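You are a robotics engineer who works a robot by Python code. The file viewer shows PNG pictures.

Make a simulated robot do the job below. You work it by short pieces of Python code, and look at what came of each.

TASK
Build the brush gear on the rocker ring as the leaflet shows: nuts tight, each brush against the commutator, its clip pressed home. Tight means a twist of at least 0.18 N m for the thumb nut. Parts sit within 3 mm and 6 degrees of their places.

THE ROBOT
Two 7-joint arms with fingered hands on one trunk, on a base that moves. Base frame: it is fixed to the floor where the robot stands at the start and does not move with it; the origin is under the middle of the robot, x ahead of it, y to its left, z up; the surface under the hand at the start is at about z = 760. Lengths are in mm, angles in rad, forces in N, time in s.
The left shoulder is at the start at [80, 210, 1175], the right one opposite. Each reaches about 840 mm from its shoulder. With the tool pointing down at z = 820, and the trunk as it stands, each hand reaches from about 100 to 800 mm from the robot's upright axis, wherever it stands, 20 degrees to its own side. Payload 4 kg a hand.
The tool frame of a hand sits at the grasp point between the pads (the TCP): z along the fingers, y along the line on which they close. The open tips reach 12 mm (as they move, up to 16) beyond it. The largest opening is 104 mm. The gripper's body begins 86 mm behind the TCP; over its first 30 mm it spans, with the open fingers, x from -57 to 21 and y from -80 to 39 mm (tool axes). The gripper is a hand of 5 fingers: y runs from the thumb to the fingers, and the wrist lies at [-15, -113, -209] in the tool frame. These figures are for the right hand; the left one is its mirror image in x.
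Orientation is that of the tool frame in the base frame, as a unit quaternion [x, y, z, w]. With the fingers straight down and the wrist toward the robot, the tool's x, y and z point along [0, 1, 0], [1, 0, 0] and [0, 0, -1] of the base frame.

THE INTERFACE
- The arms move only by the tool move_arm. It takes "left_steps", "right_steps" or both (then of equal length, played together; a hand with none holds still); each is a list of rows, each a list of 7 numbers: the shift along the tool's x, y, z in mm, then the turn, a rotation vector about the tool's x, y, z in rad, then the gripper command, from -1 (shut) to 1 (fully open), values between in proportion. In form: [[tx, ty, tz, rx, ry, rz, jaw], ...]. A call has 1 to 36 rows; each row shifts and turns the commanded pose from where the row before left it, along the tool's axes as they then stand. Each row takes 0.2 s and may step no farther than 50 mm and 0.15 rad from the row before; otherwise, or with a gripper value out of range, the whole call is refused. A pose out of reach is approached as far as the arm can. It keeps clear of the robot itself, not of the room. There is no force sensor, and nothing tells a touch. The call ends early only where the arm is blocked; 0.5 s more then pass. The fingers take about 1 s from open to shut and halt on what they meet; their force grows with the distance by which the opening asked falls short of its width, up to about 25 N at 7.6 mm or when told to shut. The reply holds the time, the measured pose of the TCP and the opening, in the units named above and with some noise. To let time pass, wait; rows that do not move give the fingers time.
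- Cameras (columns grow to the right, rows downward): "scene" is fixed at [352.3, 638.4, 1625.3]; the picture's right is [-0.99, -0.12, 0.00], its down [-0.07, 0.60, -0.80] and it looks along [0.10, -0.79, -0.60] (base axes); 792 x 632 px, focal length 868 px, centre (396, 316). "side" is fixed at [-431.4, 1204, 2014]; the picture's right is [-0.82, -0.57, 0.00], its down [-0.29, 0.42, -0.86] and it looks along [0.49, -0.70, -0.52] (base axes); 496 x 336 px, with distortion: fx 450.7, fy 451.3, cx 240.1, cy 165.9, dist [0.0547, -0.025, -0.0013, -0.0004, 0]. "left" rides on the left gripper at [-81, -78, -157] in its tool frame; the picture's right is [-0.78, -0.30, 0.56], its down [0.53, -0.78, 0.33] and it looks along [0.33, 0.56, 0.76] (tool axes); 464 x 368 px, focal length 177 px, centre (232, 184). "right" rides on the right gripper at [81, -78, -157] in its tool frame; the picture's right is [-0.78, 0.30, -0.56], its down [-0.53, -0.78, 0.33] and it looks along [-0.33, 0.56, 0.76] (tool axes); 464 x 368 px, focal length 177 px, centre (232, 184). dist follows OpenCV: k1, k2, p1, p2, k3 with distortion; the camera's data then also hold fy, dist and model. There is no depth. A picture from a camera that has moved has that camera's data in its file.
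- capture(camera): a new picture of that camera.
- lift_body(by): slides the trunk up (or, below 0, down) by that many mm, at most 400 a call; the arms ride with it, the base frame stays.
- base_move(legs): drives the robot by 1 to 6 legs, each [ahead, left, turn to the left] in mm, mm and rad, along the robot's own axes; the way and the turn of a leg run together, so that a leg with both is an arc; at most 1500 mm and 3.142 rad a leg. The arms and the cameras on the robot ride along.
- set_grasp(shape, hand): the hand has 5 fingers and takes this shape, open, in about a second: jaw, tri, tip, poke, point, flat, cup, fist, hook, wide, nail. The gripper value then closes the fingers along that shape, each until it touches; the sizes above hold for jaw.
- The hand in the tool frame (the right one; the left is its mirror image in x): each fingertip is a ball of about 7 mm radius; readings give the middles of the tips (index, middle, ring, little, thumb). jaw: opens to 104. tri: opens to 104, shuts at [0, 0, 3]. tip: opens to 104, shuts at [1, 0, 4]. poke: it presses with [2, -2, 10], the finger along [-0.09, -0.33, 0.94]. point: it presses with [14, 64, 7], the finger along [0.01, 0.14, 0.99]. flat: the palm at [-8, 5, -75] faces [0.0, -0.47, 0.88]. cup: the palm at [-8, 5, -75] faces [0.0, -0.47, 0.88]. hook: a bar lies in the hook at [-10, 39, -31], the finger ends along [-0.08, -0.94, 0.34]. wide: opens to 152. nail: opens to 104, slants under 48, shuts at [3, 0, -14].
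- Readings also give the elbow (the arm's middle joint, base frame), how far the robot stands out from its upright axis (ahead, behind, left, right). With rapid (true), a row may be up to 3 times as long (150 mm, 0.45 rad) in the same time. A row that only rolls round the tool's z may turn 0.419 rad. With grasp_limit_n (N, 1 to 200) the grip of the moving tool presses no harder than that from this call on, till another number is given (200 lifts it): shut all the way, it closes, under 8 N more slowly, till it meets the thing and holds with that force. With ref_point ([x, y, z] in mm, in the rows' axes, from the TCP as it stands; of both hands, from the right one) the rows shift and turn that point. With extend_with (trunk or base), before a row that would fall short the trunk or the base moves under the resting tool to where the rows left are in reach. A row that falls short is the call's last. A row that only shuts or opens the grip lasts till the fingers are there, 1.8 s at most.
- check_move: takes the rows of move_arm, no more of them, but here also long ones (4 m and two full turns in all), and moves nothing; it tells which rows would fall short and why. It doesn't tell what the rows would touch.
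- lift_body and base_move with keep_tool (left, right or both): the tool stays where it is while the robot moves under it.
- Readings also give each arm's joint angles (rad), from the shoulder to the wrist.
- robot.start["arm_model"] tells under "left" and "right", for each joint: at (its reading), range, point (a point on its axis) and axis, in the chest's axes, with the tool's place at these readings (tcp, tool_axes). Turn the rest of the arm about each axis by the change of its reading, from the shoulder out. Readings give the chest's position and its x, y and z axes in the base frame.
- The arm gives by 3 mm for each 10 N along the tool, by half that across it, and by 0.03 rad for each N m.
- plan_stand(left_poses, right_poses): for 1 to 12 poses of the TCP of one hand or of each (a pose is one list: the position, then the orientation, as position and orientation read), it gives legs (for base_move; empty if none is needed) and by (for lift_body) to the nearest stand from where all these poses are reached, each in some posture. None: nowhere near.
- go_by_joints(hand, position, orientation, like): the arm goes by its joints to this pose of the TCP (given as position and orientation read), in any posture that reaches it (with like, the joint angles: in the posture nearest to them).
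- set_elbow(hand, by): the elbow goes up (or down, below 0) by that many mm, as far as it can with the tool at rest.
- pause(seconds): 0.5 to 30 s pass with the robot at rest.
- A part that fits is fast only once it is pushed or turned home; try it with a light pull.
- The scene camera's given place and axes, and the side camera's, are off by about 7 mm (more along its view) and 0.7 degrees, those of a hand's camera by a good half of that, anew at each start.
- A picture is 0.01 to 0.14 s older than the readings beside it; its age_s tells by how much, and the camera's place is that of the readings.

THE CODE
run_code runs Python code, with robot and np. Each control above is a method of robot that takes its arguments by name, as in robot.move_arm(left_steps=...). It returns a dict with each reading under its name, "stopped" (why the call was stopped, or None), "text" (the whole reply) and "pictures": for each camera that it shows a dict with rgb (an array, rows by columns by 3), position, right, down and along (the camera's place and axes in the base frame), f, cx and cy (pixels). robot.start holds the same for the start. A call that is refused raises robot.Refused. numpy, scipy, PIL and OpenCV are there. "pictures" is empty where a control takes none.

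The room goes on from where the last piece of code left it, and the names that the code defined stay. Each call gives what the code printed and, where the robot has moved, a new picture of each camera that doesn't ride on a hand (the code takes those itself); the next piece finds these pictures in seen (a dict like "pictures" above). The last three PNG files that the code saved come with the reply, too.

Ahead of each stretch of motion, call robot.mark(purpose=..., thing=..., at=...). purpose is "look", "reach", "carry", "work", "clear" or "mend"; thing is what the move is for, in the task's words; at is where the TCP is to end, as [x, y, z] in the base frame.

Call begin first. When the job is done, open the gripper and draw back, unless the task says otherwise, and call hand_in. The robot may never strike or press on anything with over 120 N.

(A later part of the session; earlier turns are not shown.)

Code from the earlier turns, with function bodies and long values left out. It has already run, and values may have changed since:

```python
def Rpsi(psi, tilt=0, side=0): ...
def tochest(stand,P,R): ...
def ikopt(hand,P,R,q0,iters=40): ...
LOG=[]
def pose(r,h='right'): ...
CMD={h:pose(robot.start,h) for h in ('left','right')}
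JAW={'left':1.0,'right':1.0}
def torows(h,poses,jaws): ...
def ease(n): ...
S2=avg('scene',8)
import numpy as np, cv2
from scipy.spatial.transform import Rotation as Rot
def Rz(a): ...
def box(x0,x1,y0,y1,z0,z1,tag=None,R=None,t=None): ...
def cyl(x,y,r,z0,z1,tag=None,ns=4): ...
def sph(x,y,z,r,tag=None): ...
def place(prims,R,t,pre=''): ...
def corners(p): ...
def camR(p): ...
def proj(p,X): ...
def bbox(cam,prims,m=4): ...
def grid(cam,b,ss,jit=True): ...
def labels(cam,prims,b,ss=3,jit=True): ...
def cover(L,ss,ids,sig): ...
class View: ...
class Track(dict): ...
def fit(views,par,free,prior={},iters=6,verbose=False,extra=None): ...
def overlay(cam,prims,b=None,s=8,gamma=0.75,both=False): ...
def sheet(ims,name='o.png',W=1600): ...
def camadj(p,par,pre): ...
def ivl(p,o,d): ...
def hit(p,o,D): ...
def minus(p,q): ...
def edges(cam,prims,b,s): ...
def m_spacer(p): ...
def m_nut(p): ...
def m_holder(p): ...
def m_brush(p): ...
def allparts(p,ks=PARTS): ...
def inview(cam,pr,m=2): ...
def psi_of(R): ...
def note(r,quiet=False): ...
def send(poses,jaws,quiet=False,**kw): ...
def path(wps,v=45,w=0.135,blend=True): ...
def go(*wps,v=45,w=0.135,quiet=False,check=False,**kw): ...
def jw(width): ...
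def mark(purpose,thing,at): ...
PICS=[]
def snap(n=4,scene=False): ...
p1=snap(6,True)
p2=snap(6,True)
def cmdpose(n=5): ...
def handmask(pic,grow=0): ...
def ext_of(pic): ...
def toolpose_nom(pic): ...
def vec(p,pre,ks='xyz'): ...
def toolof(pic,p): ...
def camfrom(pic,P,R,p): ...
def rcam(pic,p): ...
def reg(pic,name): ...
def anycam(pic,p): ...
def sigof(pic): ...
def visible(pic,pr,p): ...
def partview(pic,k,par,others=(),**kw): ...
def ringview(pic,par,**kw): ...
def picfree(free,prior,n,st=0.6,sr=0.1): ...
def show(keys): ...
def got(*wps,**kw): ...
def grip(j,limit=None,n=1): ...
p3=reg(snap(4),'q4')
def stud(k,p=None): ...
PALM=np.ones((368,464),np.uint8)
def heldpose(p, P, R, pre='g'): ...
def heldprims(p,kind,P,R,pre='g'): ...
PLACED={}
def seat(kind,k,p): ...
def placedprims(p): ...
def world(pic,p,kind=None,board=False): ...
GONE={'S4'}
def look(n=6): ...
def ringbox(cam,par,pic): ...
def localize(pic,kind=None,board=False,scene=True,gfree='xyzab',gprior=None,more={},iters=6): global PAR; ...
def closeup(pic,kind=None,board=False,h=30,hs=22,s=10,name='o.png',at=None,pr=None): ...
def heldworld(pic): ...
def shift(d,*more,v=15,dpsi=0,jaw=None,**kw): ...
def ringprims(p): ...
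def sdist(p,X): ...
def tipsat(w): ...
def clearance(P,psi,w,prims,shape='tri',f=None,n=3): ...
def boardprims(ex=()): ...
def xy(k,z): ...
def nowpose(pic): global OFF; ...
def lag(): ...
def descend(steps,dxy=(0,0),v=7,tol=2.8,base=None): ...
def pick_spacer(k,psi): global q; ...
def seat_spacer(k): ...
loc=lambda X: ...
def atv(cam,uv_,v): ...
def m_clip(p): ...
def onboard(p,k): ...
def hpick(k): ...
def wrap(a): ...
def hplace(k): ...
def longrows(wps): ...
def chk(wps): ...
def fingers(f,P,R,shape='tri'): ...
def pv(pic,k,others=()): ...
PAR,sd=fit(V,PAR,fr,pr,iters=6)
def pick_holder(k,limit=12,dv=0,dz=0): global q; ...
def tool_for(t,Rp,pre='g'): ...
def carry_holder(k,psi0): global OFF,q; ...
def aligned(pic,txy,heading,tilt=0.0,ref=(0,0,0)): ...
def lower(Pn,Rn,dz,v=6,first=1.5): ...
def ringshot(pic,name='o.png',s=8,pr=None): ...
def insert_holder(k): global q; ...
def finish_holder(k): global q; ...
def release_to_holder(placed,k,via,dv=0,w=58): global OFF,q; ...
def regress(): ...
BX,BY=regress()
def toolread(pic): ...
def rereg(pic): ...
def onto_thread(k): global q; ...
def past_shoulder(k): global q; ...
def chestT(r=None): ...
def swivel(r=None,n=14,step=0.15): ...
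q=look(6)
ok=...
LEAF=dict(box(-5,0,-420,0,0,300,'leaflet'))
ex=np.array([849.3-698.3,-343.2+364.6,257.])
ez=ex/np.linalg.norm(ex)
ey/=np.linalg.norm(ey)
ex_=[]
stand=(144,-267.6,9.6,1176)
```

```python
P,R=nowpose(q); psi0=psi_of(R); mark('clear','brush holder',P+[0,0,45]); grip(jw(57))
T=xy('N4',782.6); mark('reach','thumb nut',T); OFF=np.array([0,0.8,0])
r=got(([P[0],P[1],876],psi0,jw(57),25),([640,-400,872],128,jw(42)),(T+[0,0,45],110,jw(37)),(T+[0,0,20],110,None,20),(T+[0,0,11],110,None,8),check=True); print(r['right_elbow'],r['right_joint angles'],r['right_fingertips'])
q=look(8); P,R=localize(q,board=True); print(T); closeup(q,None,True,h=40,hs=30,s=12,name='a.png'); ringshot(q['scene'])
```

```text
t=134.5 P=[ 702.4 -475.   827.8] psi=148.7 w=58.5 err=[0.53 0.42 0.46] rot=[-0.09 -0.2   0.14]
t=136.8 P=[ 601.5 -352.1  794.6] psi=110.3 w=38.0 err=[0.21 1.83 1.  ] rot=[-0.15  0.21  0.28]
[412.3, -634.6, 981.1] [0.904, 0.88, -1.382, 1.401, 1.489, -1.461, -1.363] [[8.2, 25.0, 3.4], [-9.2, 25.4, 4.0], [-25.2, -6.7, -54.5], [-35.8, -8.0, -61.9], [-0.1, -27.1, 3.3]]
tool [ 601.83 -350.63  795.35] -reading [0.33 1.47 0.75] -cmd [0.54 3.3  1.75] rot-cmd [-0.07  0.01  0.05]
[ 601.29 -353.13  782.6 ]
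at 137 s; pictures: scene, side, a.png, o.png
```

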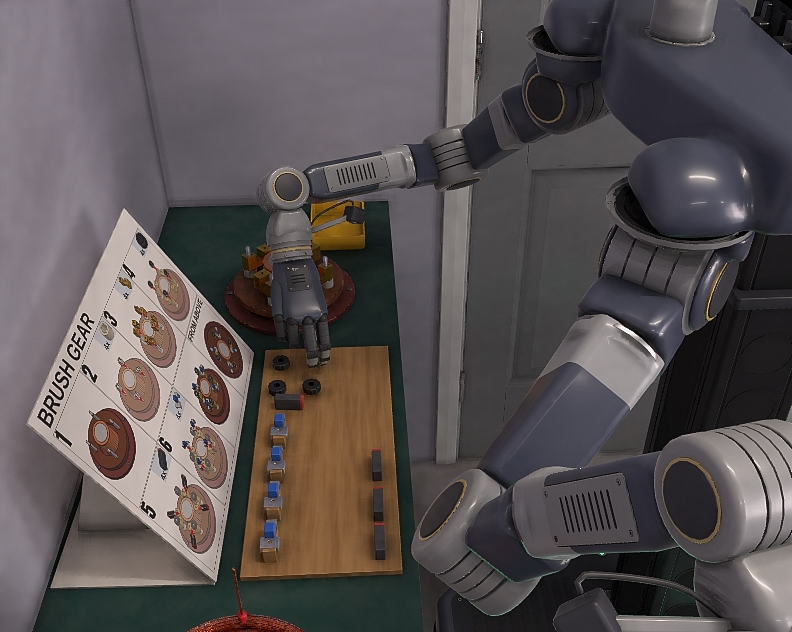

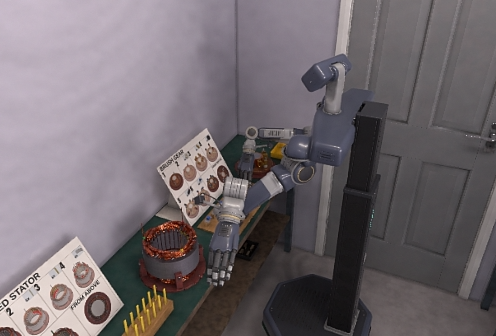

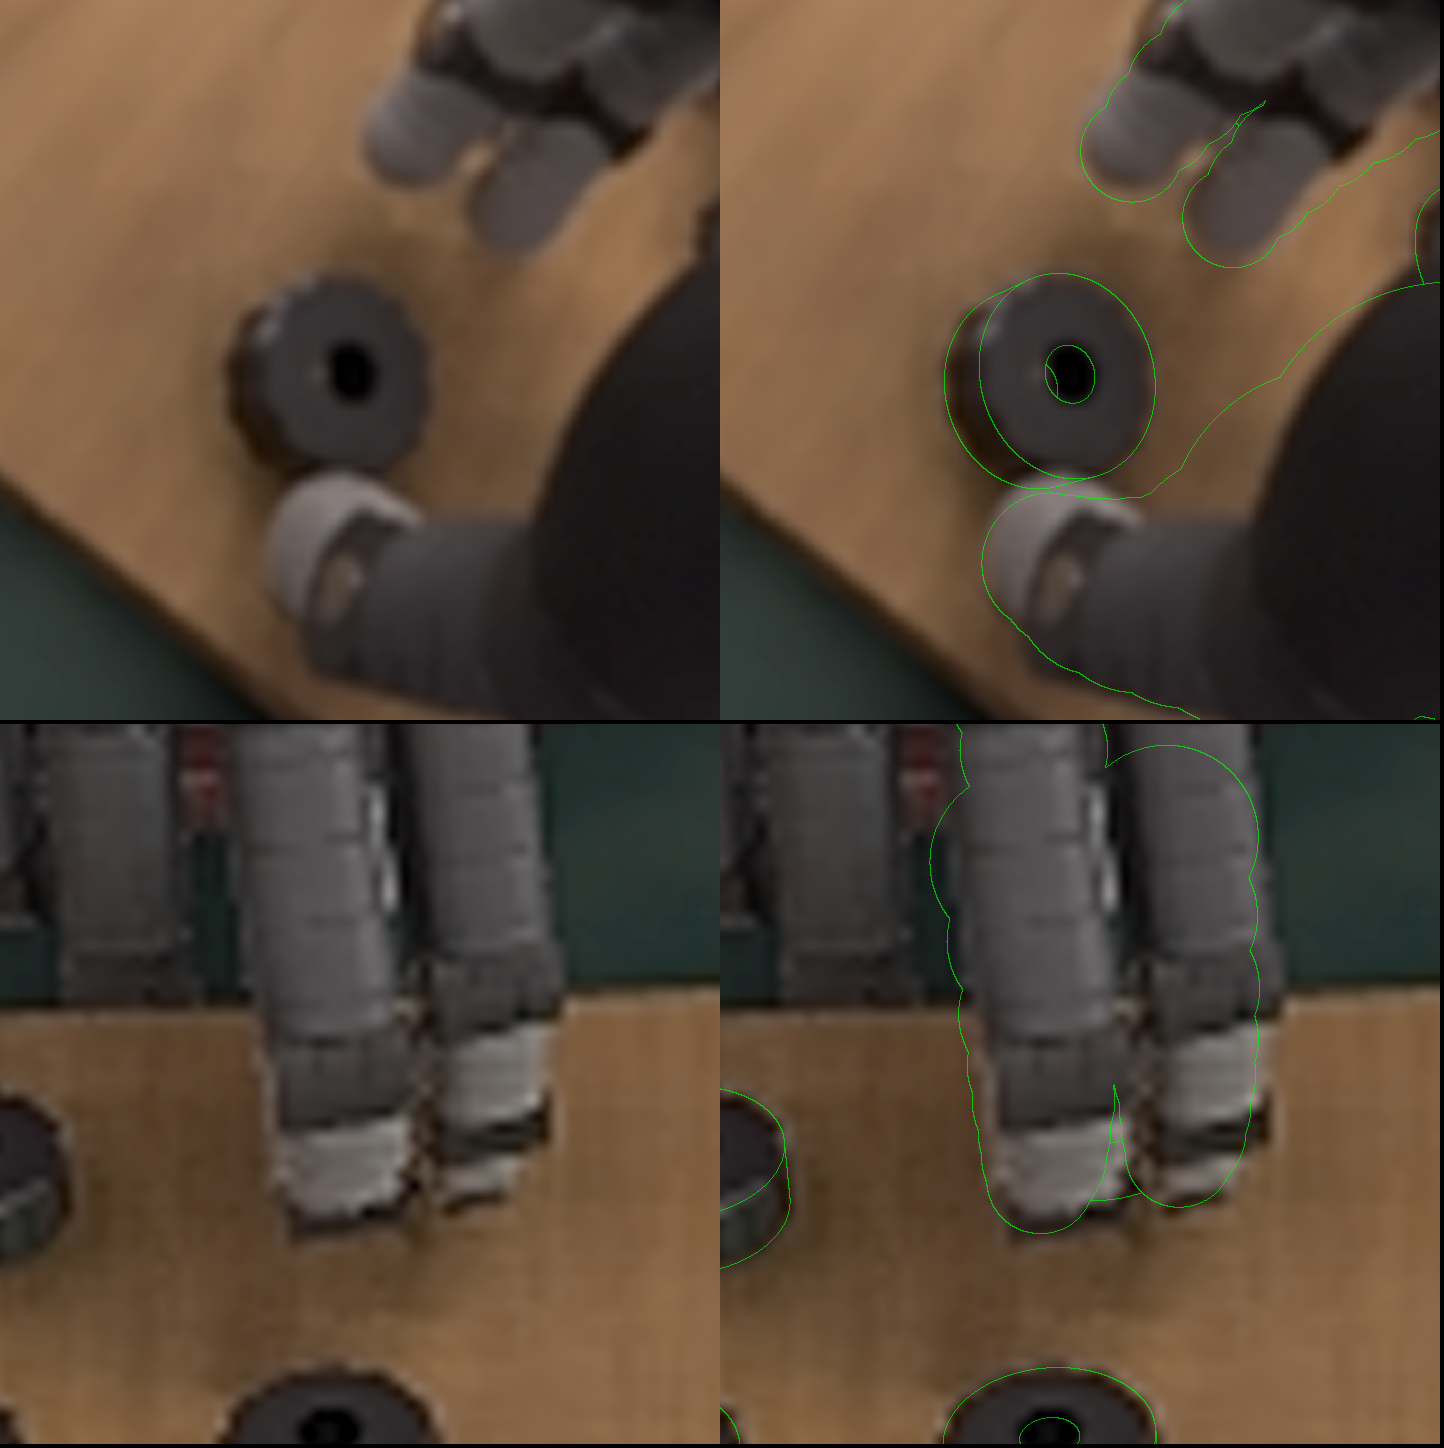

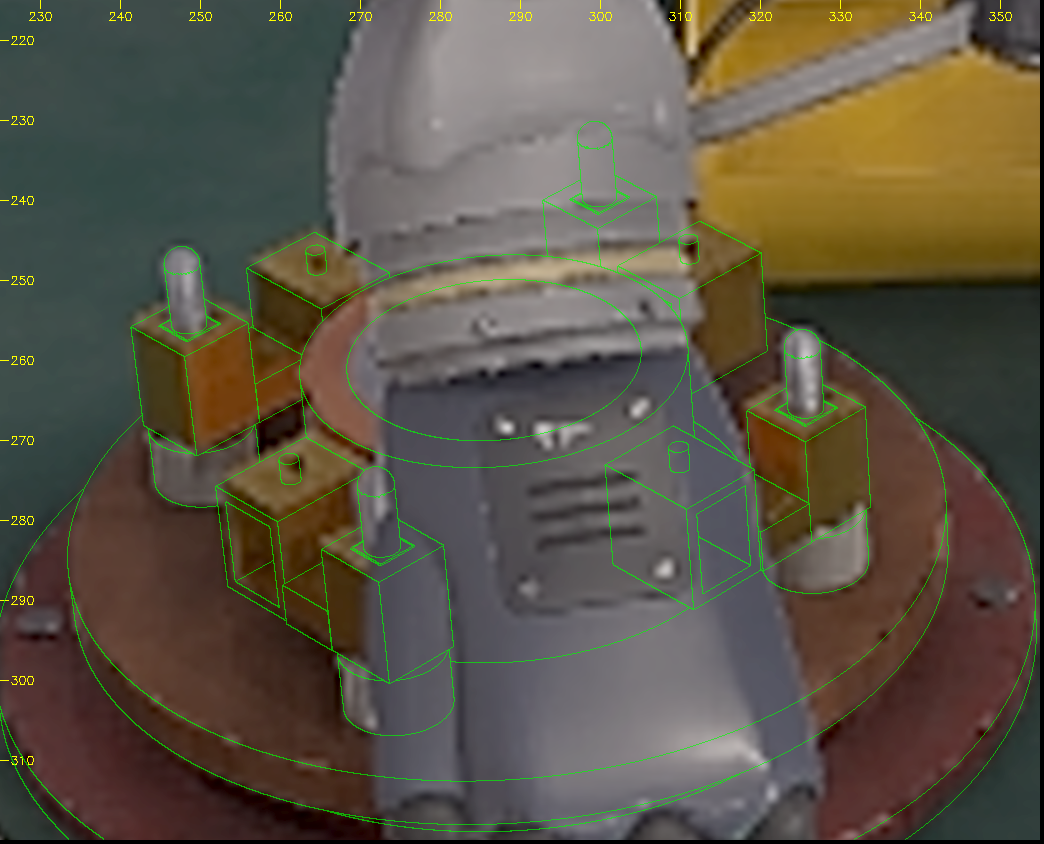

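```python
def pick_nut(k,limit=9):
    global q
    P,R=nowpose(q); T=xy(k,782.2)+R@[0.5,0,0]; R0_=CMD['right'][1]
    got((T+[0,0,7],R0_,None,5),(T,R0_,None,7))
    r=grip(-1,limit); print(r['right_fingertips'])
    GONE.add(k); q=look(6); P,R=localize(q,board=True)
    t=R.T@(xy(k,PAR['zbd'])-P); PAR.update(gx=-1,gy=0,gz=t[2],ga=0,gb=0,gc=0); print('expected',t)
    return localize(q,'N',board=True,scene=False,gfree='xy')
def carry_nut(k,psi):
    global q,OFF
    P,R=nowpose(q); psi0=psi_of(CMD['right'][1]); S=stud(k); U=S+[0,0,PAR['ztip']+4]-Rpsi(psi)@vec(PAR,'g')
    mark('carry','thumb nut',U-[0,0,8]); OFF=np.array([0.5,1.7,0])
    m=(P+U)/2; m[2]=880; m[1]=max(m[1],-400)
    r=got((P+[0,0,8],psi0,None,10),(P+[0,0,42],psi0,None,28),(m,(psi0+psi)/2,None,40),(U+[0,0,16],psi,None,40),(U,psi,None,7),check=True); print(r['right_fingertips'],r['right_joint angles'])
    q=look(8)
P,R=pick_nut('N4'); closeup(q,'N',True,name='a.png')
assert 15<LOG[-1]['right_width']<26
carry_nut('D',110)
P,R=localize(q,'N',scene=False,gfree='xyab',gprior=dict(a=1,b=1)); print(stud('D')); closeup(q,'N')
```

```text
t=137.8 P=[ 600.2 -356.1  781. ] psi=110.3 w=38.0 err=[-0.08  0.5   0.55] rot=[-0.15  0.21  0.28]
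t=139.1 P=[ 600.1 -355.9  781.5] psi=110.3 w=21.1 err=[-0.18  0.7   1.05] rot=[-0.15  0.21  0.28]
[[9.2, 12.8, 4.7], [-9.2, 17.9, 3.9], [-25.2, -6.7, -54.5], [-35.8, -8.0, -61.9], [-0.4, -23.1, 3.1]]
tool [ 600.38 -355.65  782.27] -reading [0.28 0.25 0.77] -cmd [0.11 0.95 1.82] rot-cmd [-0.08 -0.02  0.15]
expected [-1.72  2.07 11.53]
tool [ 600.51 -355.61  782.3 ] -reading [0.41 0.29 0.8 ] -cmd [0.24 0.99 1.85] rot-cmd [-0.09 -0.03  0.18]
held in tool [-1.7  -1.93 11.53] [0 0 0] world [ 602.78 -356.86  770.77] up [-0.03  0.09] u-heading 110.2
t=141.3 P=[ 685.6 -461.4  865.3] psi=110.3 w=18.5 err=[-0.64  0.86 -0.83] rot=[-0.04  0.23  0.28]
[[9.2, 12.8, 4.7], [-8.8, 16.4, 3.7], [-24.6, -5.0, -66.1], [-36.5, -4.4, -69.8], [0.1, -19.8, 3.6]] [0.867, 1.148, -1.211, 1.04, 1.674, -1.693, -1.618]
tool [ 685.79 -459.78  865.67] -reading [0.19 1.62 0.37] -cmd [-0.44  2.48 -0.46] rot-cmd [-0.01  0.05  0.48]
held in tool [-1.33 -1.07 11.53] [0.03 0.08 0.  ] world [ 687.4  -460.32  854.13] up [0.05 0.09] u-heading 110.5
[ 688.99 -461.8     0.  ]
at 141 s; pictures: scene, side, a.png, o.png
```

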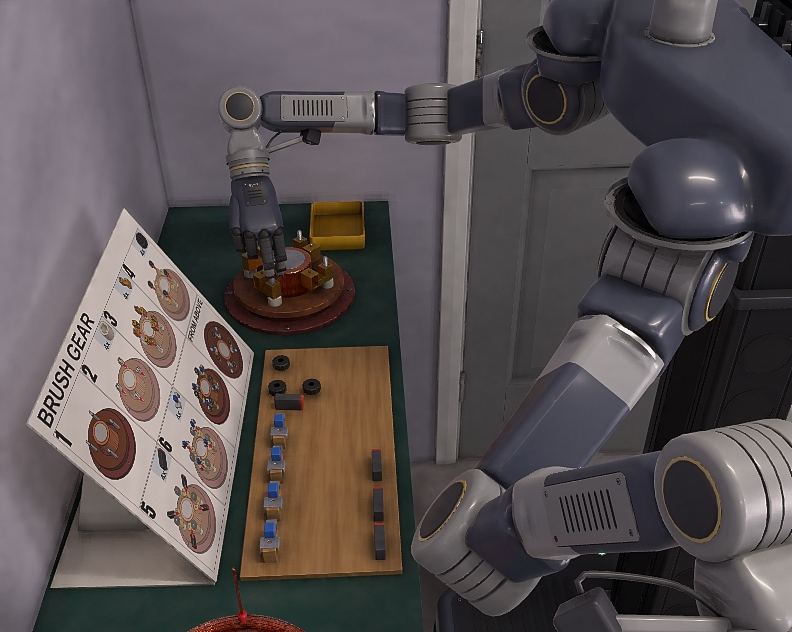

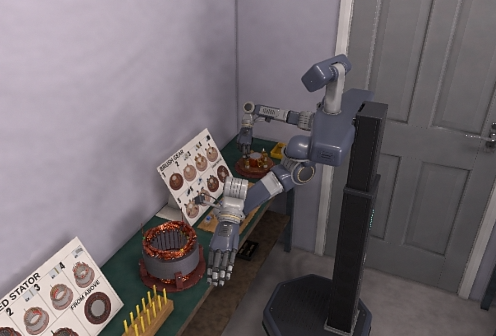

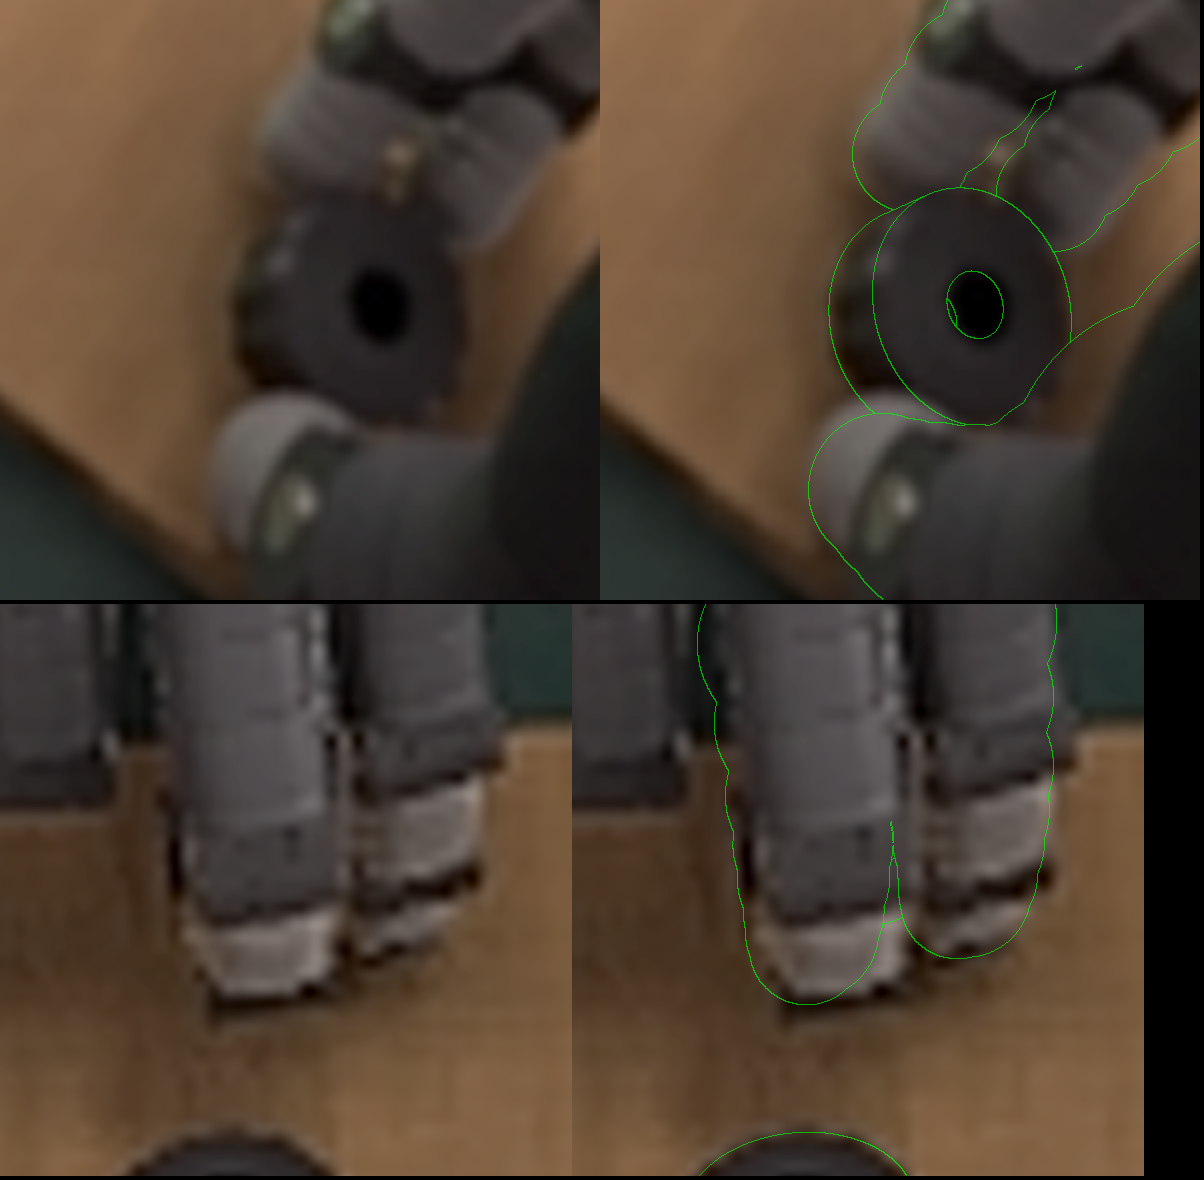

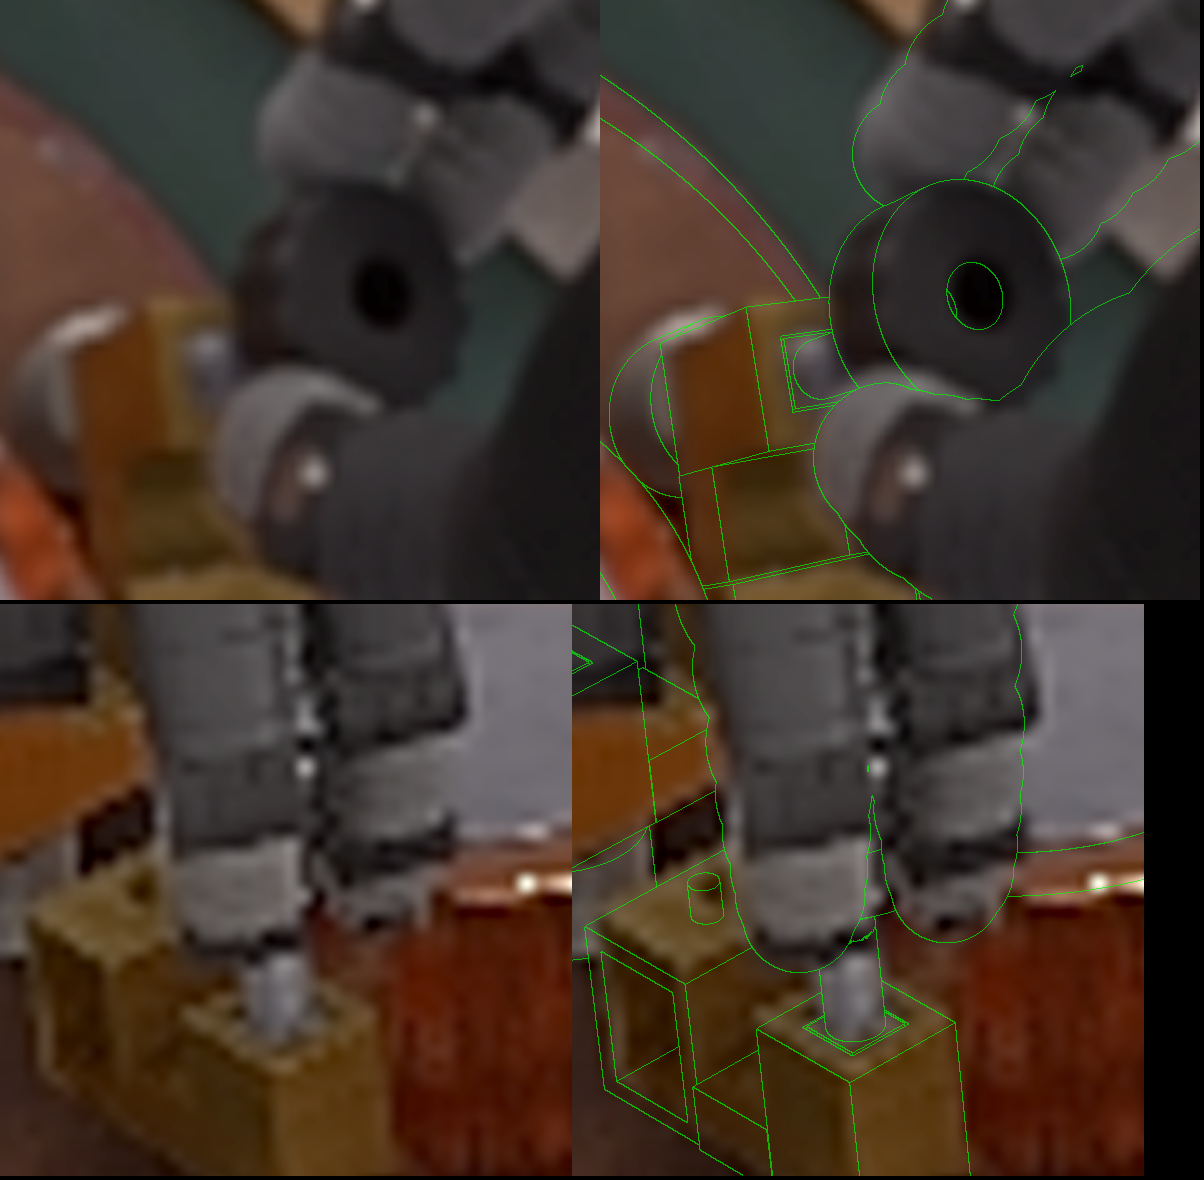

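```python
named=[x for x in PICS if 'name' in x]; qpre=named[-3]; qnow=q
V=[pv(S2,k) for k in ('N2','N3','N4')]+[pv(qpre,'N4'),pv(p2,'N2'),pv(p2,'N3'),pv(p2,'N1'),pv(p1,'N2'),pv(p1,'N4'),pv(p1,'N3'),pv(p3,'N2')]
fr={k:.3 for k in 'n_r n_c n_h n_i n_rc N2_x N2_y N3_x N3_y N4_x N4_y N1_x N1_y'.split()}; pr={k:(PAR[k],0.7) for k in fr}
PAR,sd=fit(V,PAR,fr,pr,iters=10); show(fr)
ims=[overlay(anycam(x,PAR),onboard(PAR,k),s=14,both=True,gamma=.55) for x,k in ((S2,'N2'),(qpre,'N4'),(p2,'N2'),(p1,'N4'))]
sheet(ims,'a.png')
P,R=localize(q,'N',scene=False,gfree='xyzab',gprior=dict(a=1,b=1,z=0.5)); print(stud('D')); closeup(q,'N')
```

```text
n_r=12.83 n_c=3.31 n_h=12.81 n_i=3.57 n_rc=8.00 N2_x=593.50 N2_y=-285.29 N3_x=649.85 N3_y=-332.65 N4_x=601.37 N4_y=-353.10 N1_x=642.81 N1_y=-276.90
tool [ 685.8  -459.81  865.72] -reading [0.2  1.59 0.42] -cmd [-0.44  2.45 -0.4 ] rot-cmd [0.02 0.08 0.5 ]
held in tool [-1.37 -0.94 11.5 ] [-0.    0.09  0.  ] world [ 687.39 -460.21  854.22] up [0.04 0.07] u-heading 110.5
[ 688.99 -461.8     0.  ]
at 141 s; pictures: a.png, o.png
```

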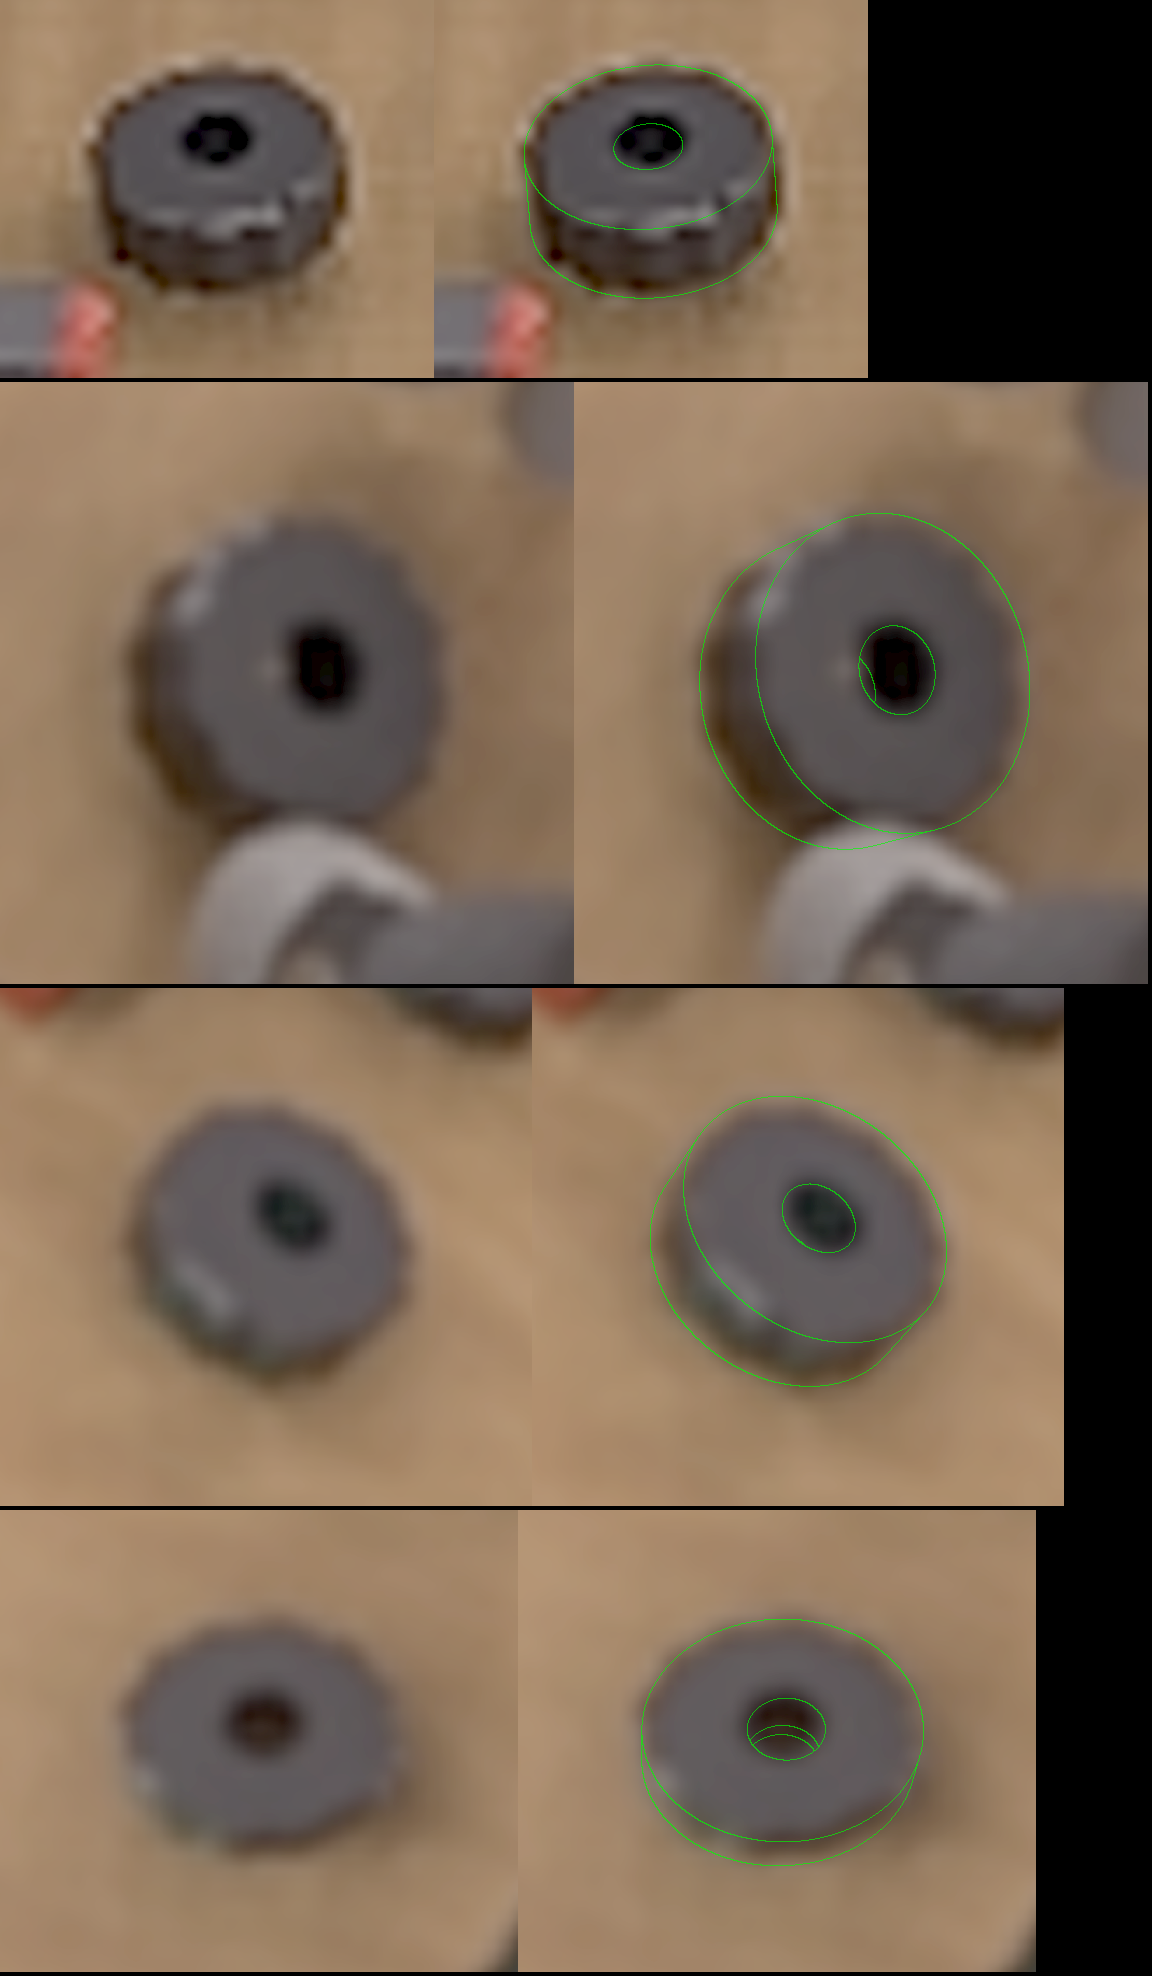

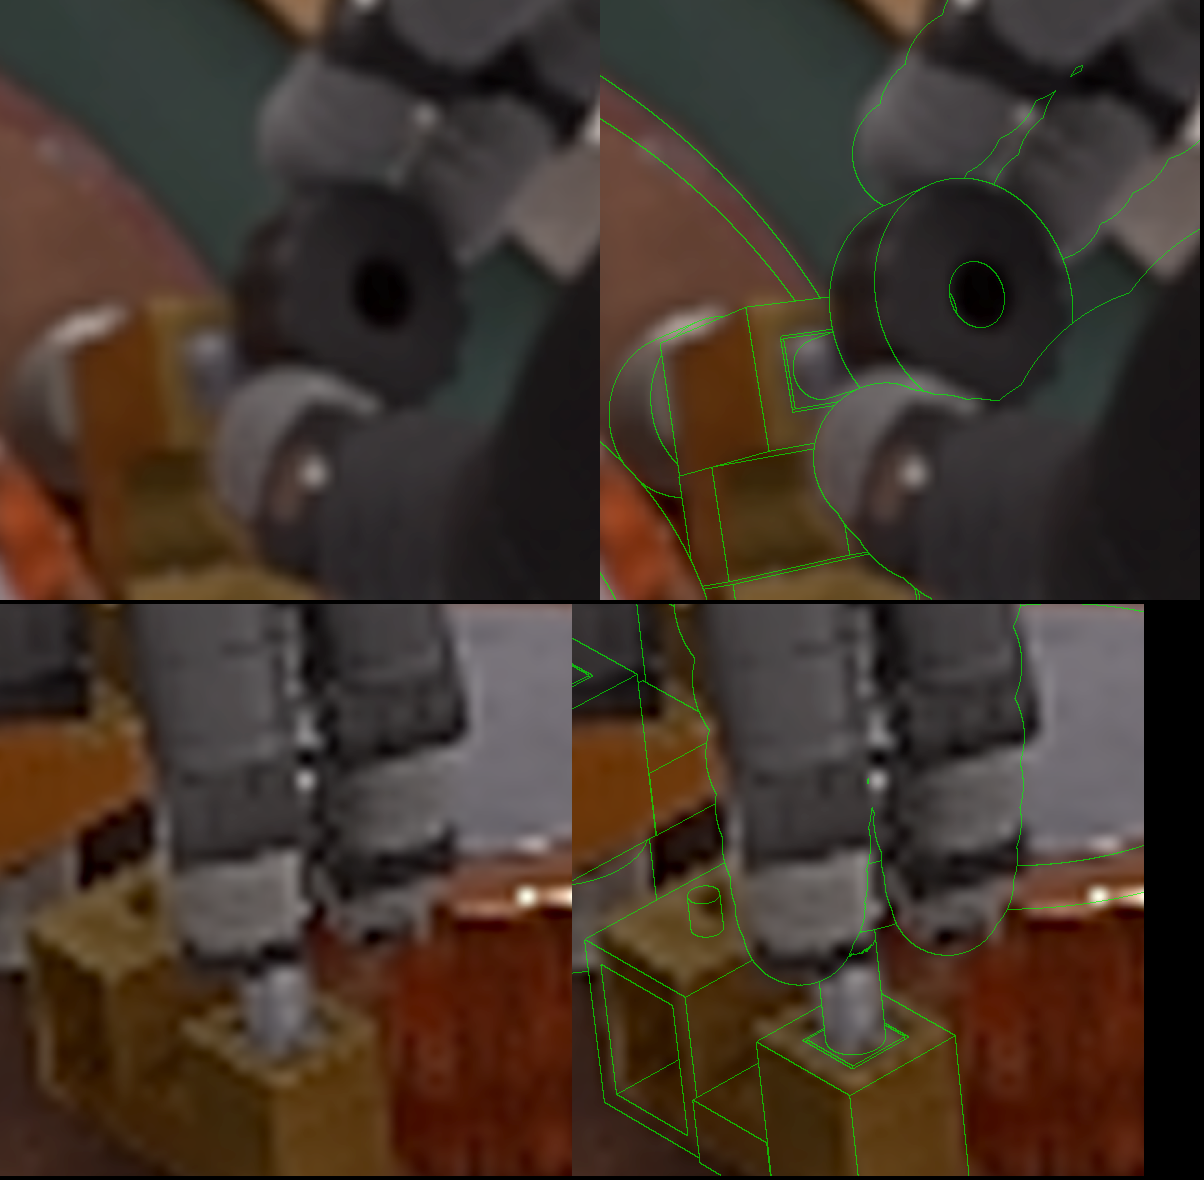

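```python
Pn,Rn,z=aligned(q,stud('D'),None); l0=lag()[2]
go((Pn-[0,0,0.5],Rn,None,1.5),(Pn-[0,0,z-847],Rn,None,3.5))
for i in range(3):
    if lag()[2]-l0>2.3: break
    shift([0,0,-4],v=4)
print(LOG[-1]['right_fingertips'])
q=look(8); P,R=localize(q,'N',scene=False,gfree='xyzab',gprior=dict(a=1,b=1,z=1)); closeup(q,'N')
```

```text
t=142.3 P=[ 688.6 -463.2  859.9] psi=110.3 w=18.5 err=[0.76 0.65 0.99] rot=[-0.04  0.23  0.28]
t=142.8 P=[ 688.3 -463.8  855.7] psi=110.3 w=18.5 err=[0.46 0.05 0.79] rot=[-0.15  0.21  0.28]
t=143.5 P=[ 688.4 -462.2  849.7] psi=110.3 w=18.7 err=[ 0.56  1.65 -1.21] rot=[-0.04  0.23  0.28]
t=144.1 P=[ 686.6 -464.3  847.8] psi=110.3 w=19.3 err=[-1.24 -0.45  0.89] rot=[-0.02  0.11  0.28]
[[9.2, 12.8, 4.7], [-8.7, 14.8, 3.2], [-24.7, -5.0, -65.4], [-36.5, -4.4, -69.8], [0.1, -19.8, 3.6]]
tool [ 687.62 -461.25  848.63] -reading [1.02 3.05 0.83] -cmd [-0.22  2.6   1.72] rot-cmd [ 0.07 -0.08  0.46]
held in tool [-1.56 -0.42 11.48] [-0.16  0.06  0.  ] world [ 689.24 -461.08  837.14] up [-0.25 -0.07] u-heading 110.5
at 144 s; pictures: scene, side, o.png
```

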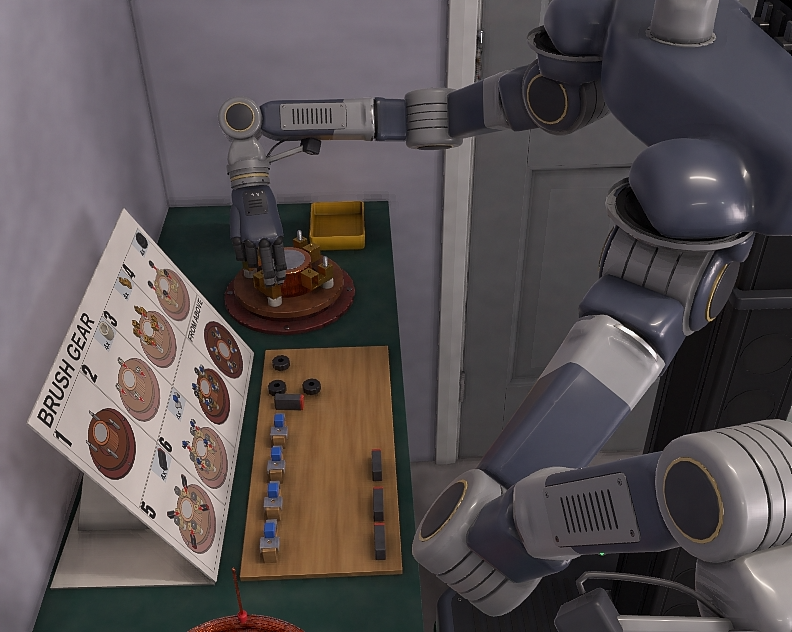

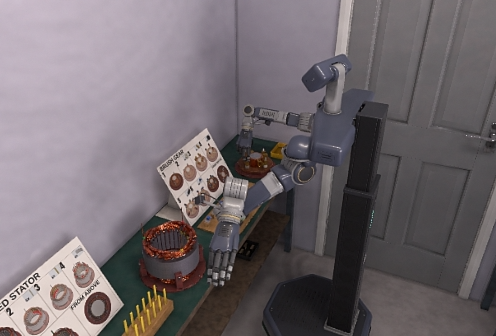

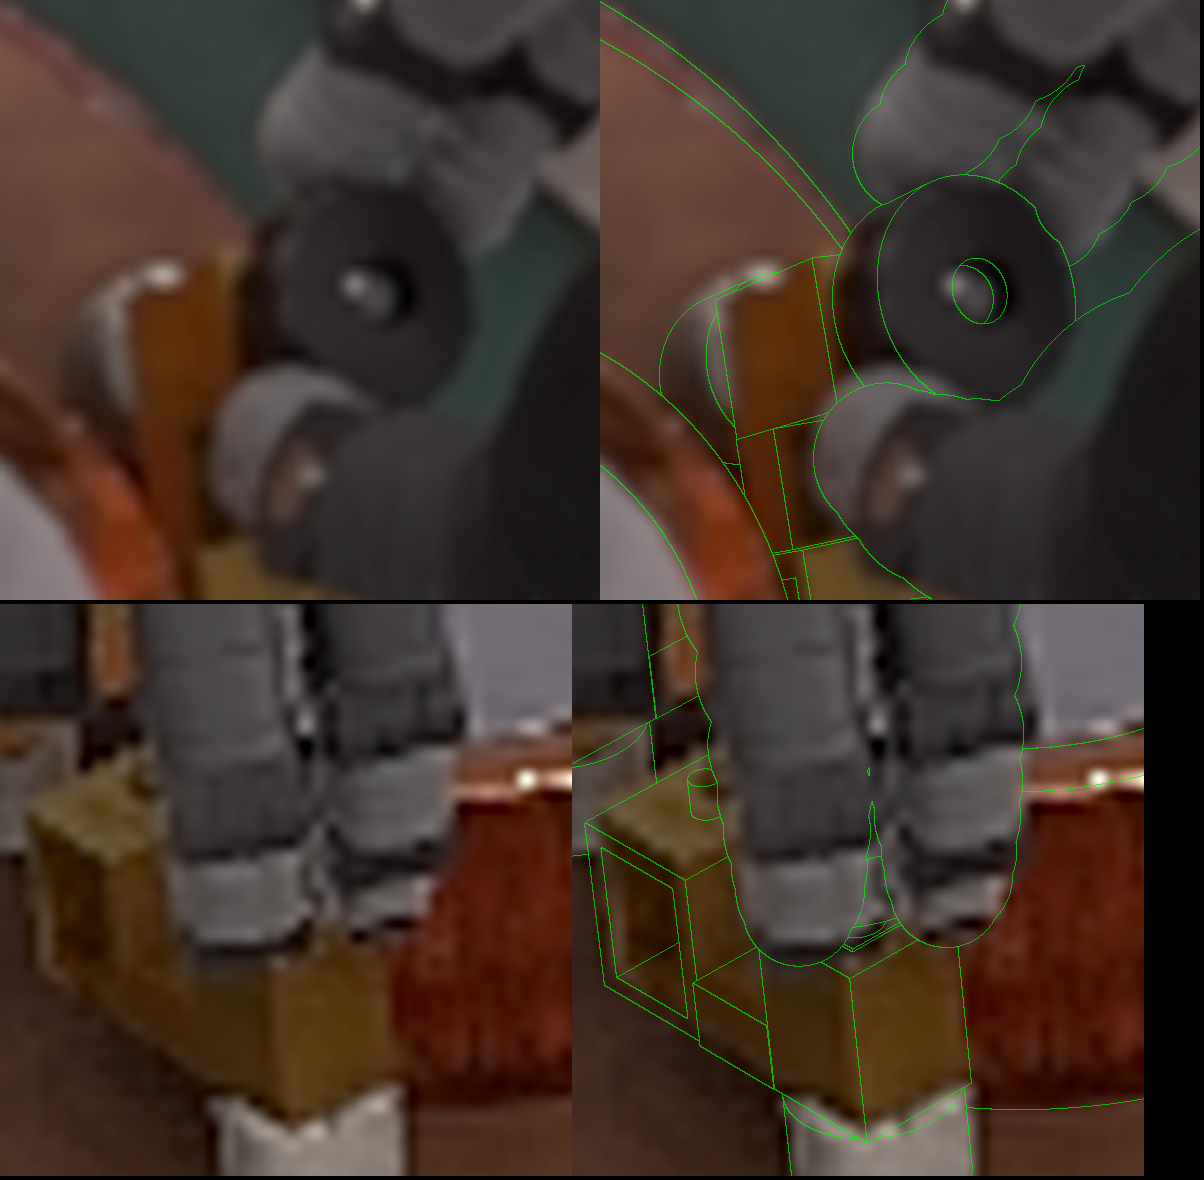

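```python
def tocmd(P,R): return P-BX[:3]*[1,1,0]-R[:,:2]@BX[6:]
def turn(k,psi1,z1,g,jaw=None,rate=0.24,limit=None,blend=3):
    """roll about the stud's axis to heading psi1; g: the axis in the tool; z1: commanded height at the end"""
    P0,R0_=CMD['right']; psi0=PSI[0]; d=np.radians(psi1-psi0); n=max(1,int(np.ceil(abs(d)/rate))); S=stud(k)
    w=np.ones(n+2); w[0]=w[-1]=0.4; w[1]=w[-2]=0.8; 
    if n<3: w=np.ones(n)
    ts=np.cumsum(w)/w.sum(); 
    def at(psi,z): R=Rpsi(psi); return tocmd(S+[0,0,z]-R@[g[0],g[1],0],R)
    e=P0-at(psi0,P0[2]); dR=R0_@Rpsi(psi0).T; ps=[]
    for i,t in enumerate(ts):
        psi=psi0+(psi1-psi0)*t; b=max(0,1-(i+1)/blend)
        ps.append((at(psi,P0[2]+(z1-P0[2])*t)+e*b,Rz(psi-psi0)@R0_))
    kw={} if limit is None else dict(grasp_limit_n=limit)
    r=send(ps,[JAW['right'] if jaw is None else jaw]*len(ps),**kw); PSI[0]=psi1; return r
PSI=[psi_of(CMD['right'][1])]; print(PSI,CMD['right'][0], np.degrees(Rot.from_matrix(CMD['right'][1]@Rpsi(PSI[0]).T).as_rotvec()))
mark('work','thumb nut',stud('D')+[0,0,845])
try:
    r=turn('D',10,845.5,(-1.5,-0.6),limit=15); print(r['right_fingertips'])
except robot.Refused as e: print('refused',e)
q=look(8); P,R=localize(q,'N',gfree='xyzab',gprior=dict(a=1,b=1,z=1.5)); closeup(q,'N')
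```

```text
[np.float64(110.00000000000001)] [ 687.84 -463.85  846.91] [0. 0. 0.]
t=146.7 P=[ 688.7 -460.2  847.8] psi=10.1 w=17.8 err=[-0.53  0.7   2.3 ] rot=[-0.06 -0.25  0.14]
[[7.8, 12.7, 4.1], [-10.1, 15.6, 2.2], [-24.1, -3.3, -66.0], [-36.5, -4.4, -69.8], [-1.3, -19.4, 2.6]]
tool [ 688.97 -459.63  848.23] -reading [0.27 0.57 0.43] -cmd [-0.26  1.27  2.73] rot-cmd [-0.02 -0.28  0.01]
held in tool [-2.19 -0.7   9.79] [-0.22  0.02  0.  ] world [ 688.71 -461.91  838.44] up [-0.29  0.24] u-heading 10.0
at 147 s; pictures: scene, side, o.png
```

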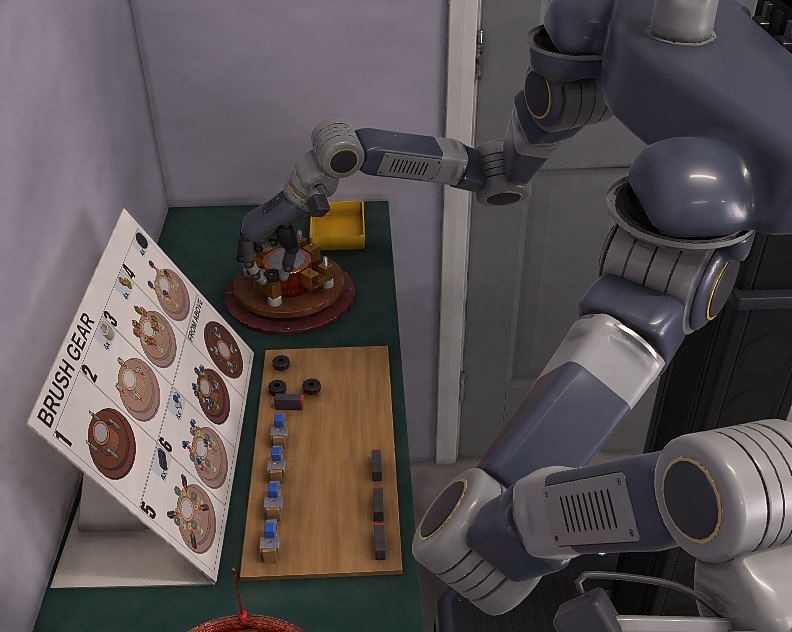

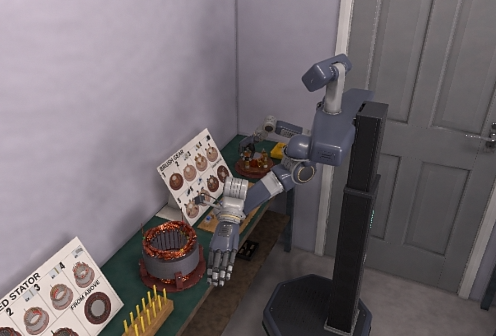

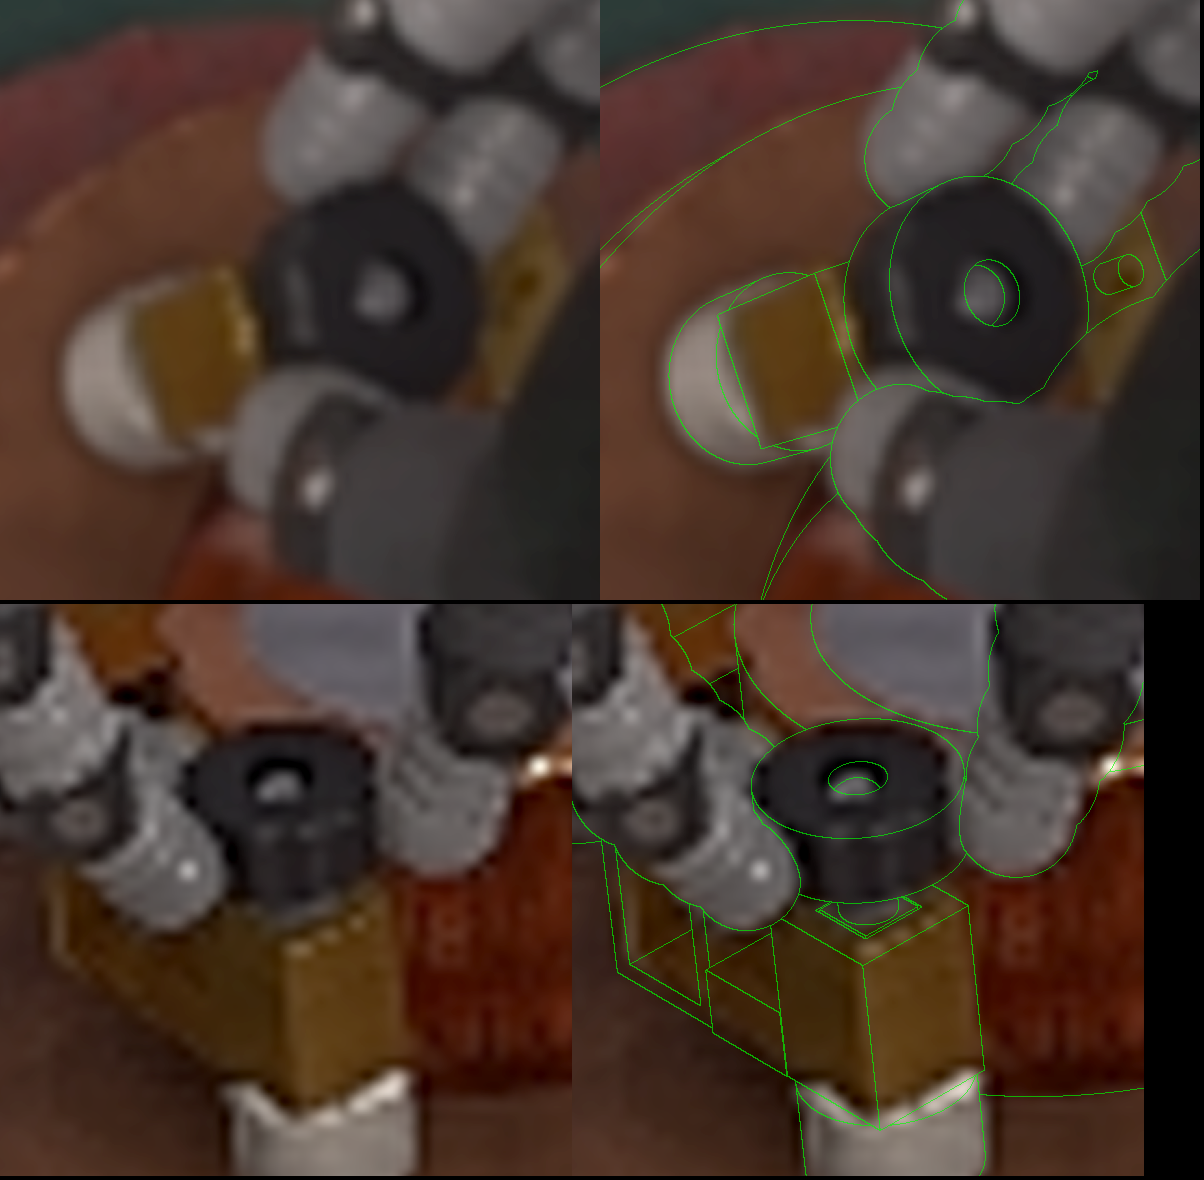

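```python
def nutz(pic,k,z0,scene=True):
    def pr(p):
        f=np.array(pic['reading']['right_fingertips'])
        return ringprims(p)+[x for x in placedprims(p) if not x['tag'].startswith('onN'+k)]+fingers(f,*toolof(pic,p))+place(m_nut(p),np.eye(3),stud(k,p)+[0,0,p['nz']],'held')
    out=[]
    for V in [[View(lambda p:(rcam(pic,p),pr(p)),{**PAR,'nz':z0},.95,focus=['held'],skip=['F'],mask=PALM)]]+([[View(lambda p:(anycam(pic['scene'],p),pr(p)),{**PAR,'nz':z0},.55,focus=['held'],skip=['F'])]] if scene else []):
        p_,sd=fit(V,{**PAR,'nz':z0},{'nz':.3},iters=12); out.append(round(float(p_['nz']),2))
    return out
named=[x for x in PICS if 'name' in x]
print(nutz(named[-2],'D',838,False),nutz(q,'D',838))
r=turn('D',-105,844.8,(-2.0,-0.7)); print(r['right_fingertips'],r['right_joint angles'],r['right_elbow'])
q=look(8); P,R=localize(q,'N',gfree='xyz',scene=False,gprior=dict(z=1)); print(nutz(q,'D',837.5)); closeup(q,'N')
```

```text
[838.12] [838.03, 838.72]
t=149.8 P=[ 691.6 -465.4  846.4] psi=-104.9 w=17.6 err=[ 0.15 -0.32  1.6 ] rot=[ 0.1  -0.13  0.07]
[[7.8, 12.7, 4.1], [-10.1, 15.4, 3.0], [-24.1, -3.3, -66.0], [-36.5, -4.4, -69.8], [-0.3, -18.4, 3.2]] [-0.314, 0.763, 0.428, 1.183, -0.984, -2.011, 1.637] [426.1, -366.2, 946.4]
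tool [ 690.12 -463.11  845.69] -reading [-1.48  2.29 -0.71] -cmd [-1.33  1.97  0.89] rot-cmd [0.22 0.04 0.17]
held in tool [-2.23 -0.15  9.62] [-0.22  0.02  0.  ] world [ 687.99 -462.36  836.08] up [ 0.24 -0.29] u-heading -104.8
[837.77, 838.39]
at 150 s; pictures: scene, side, o.png
```

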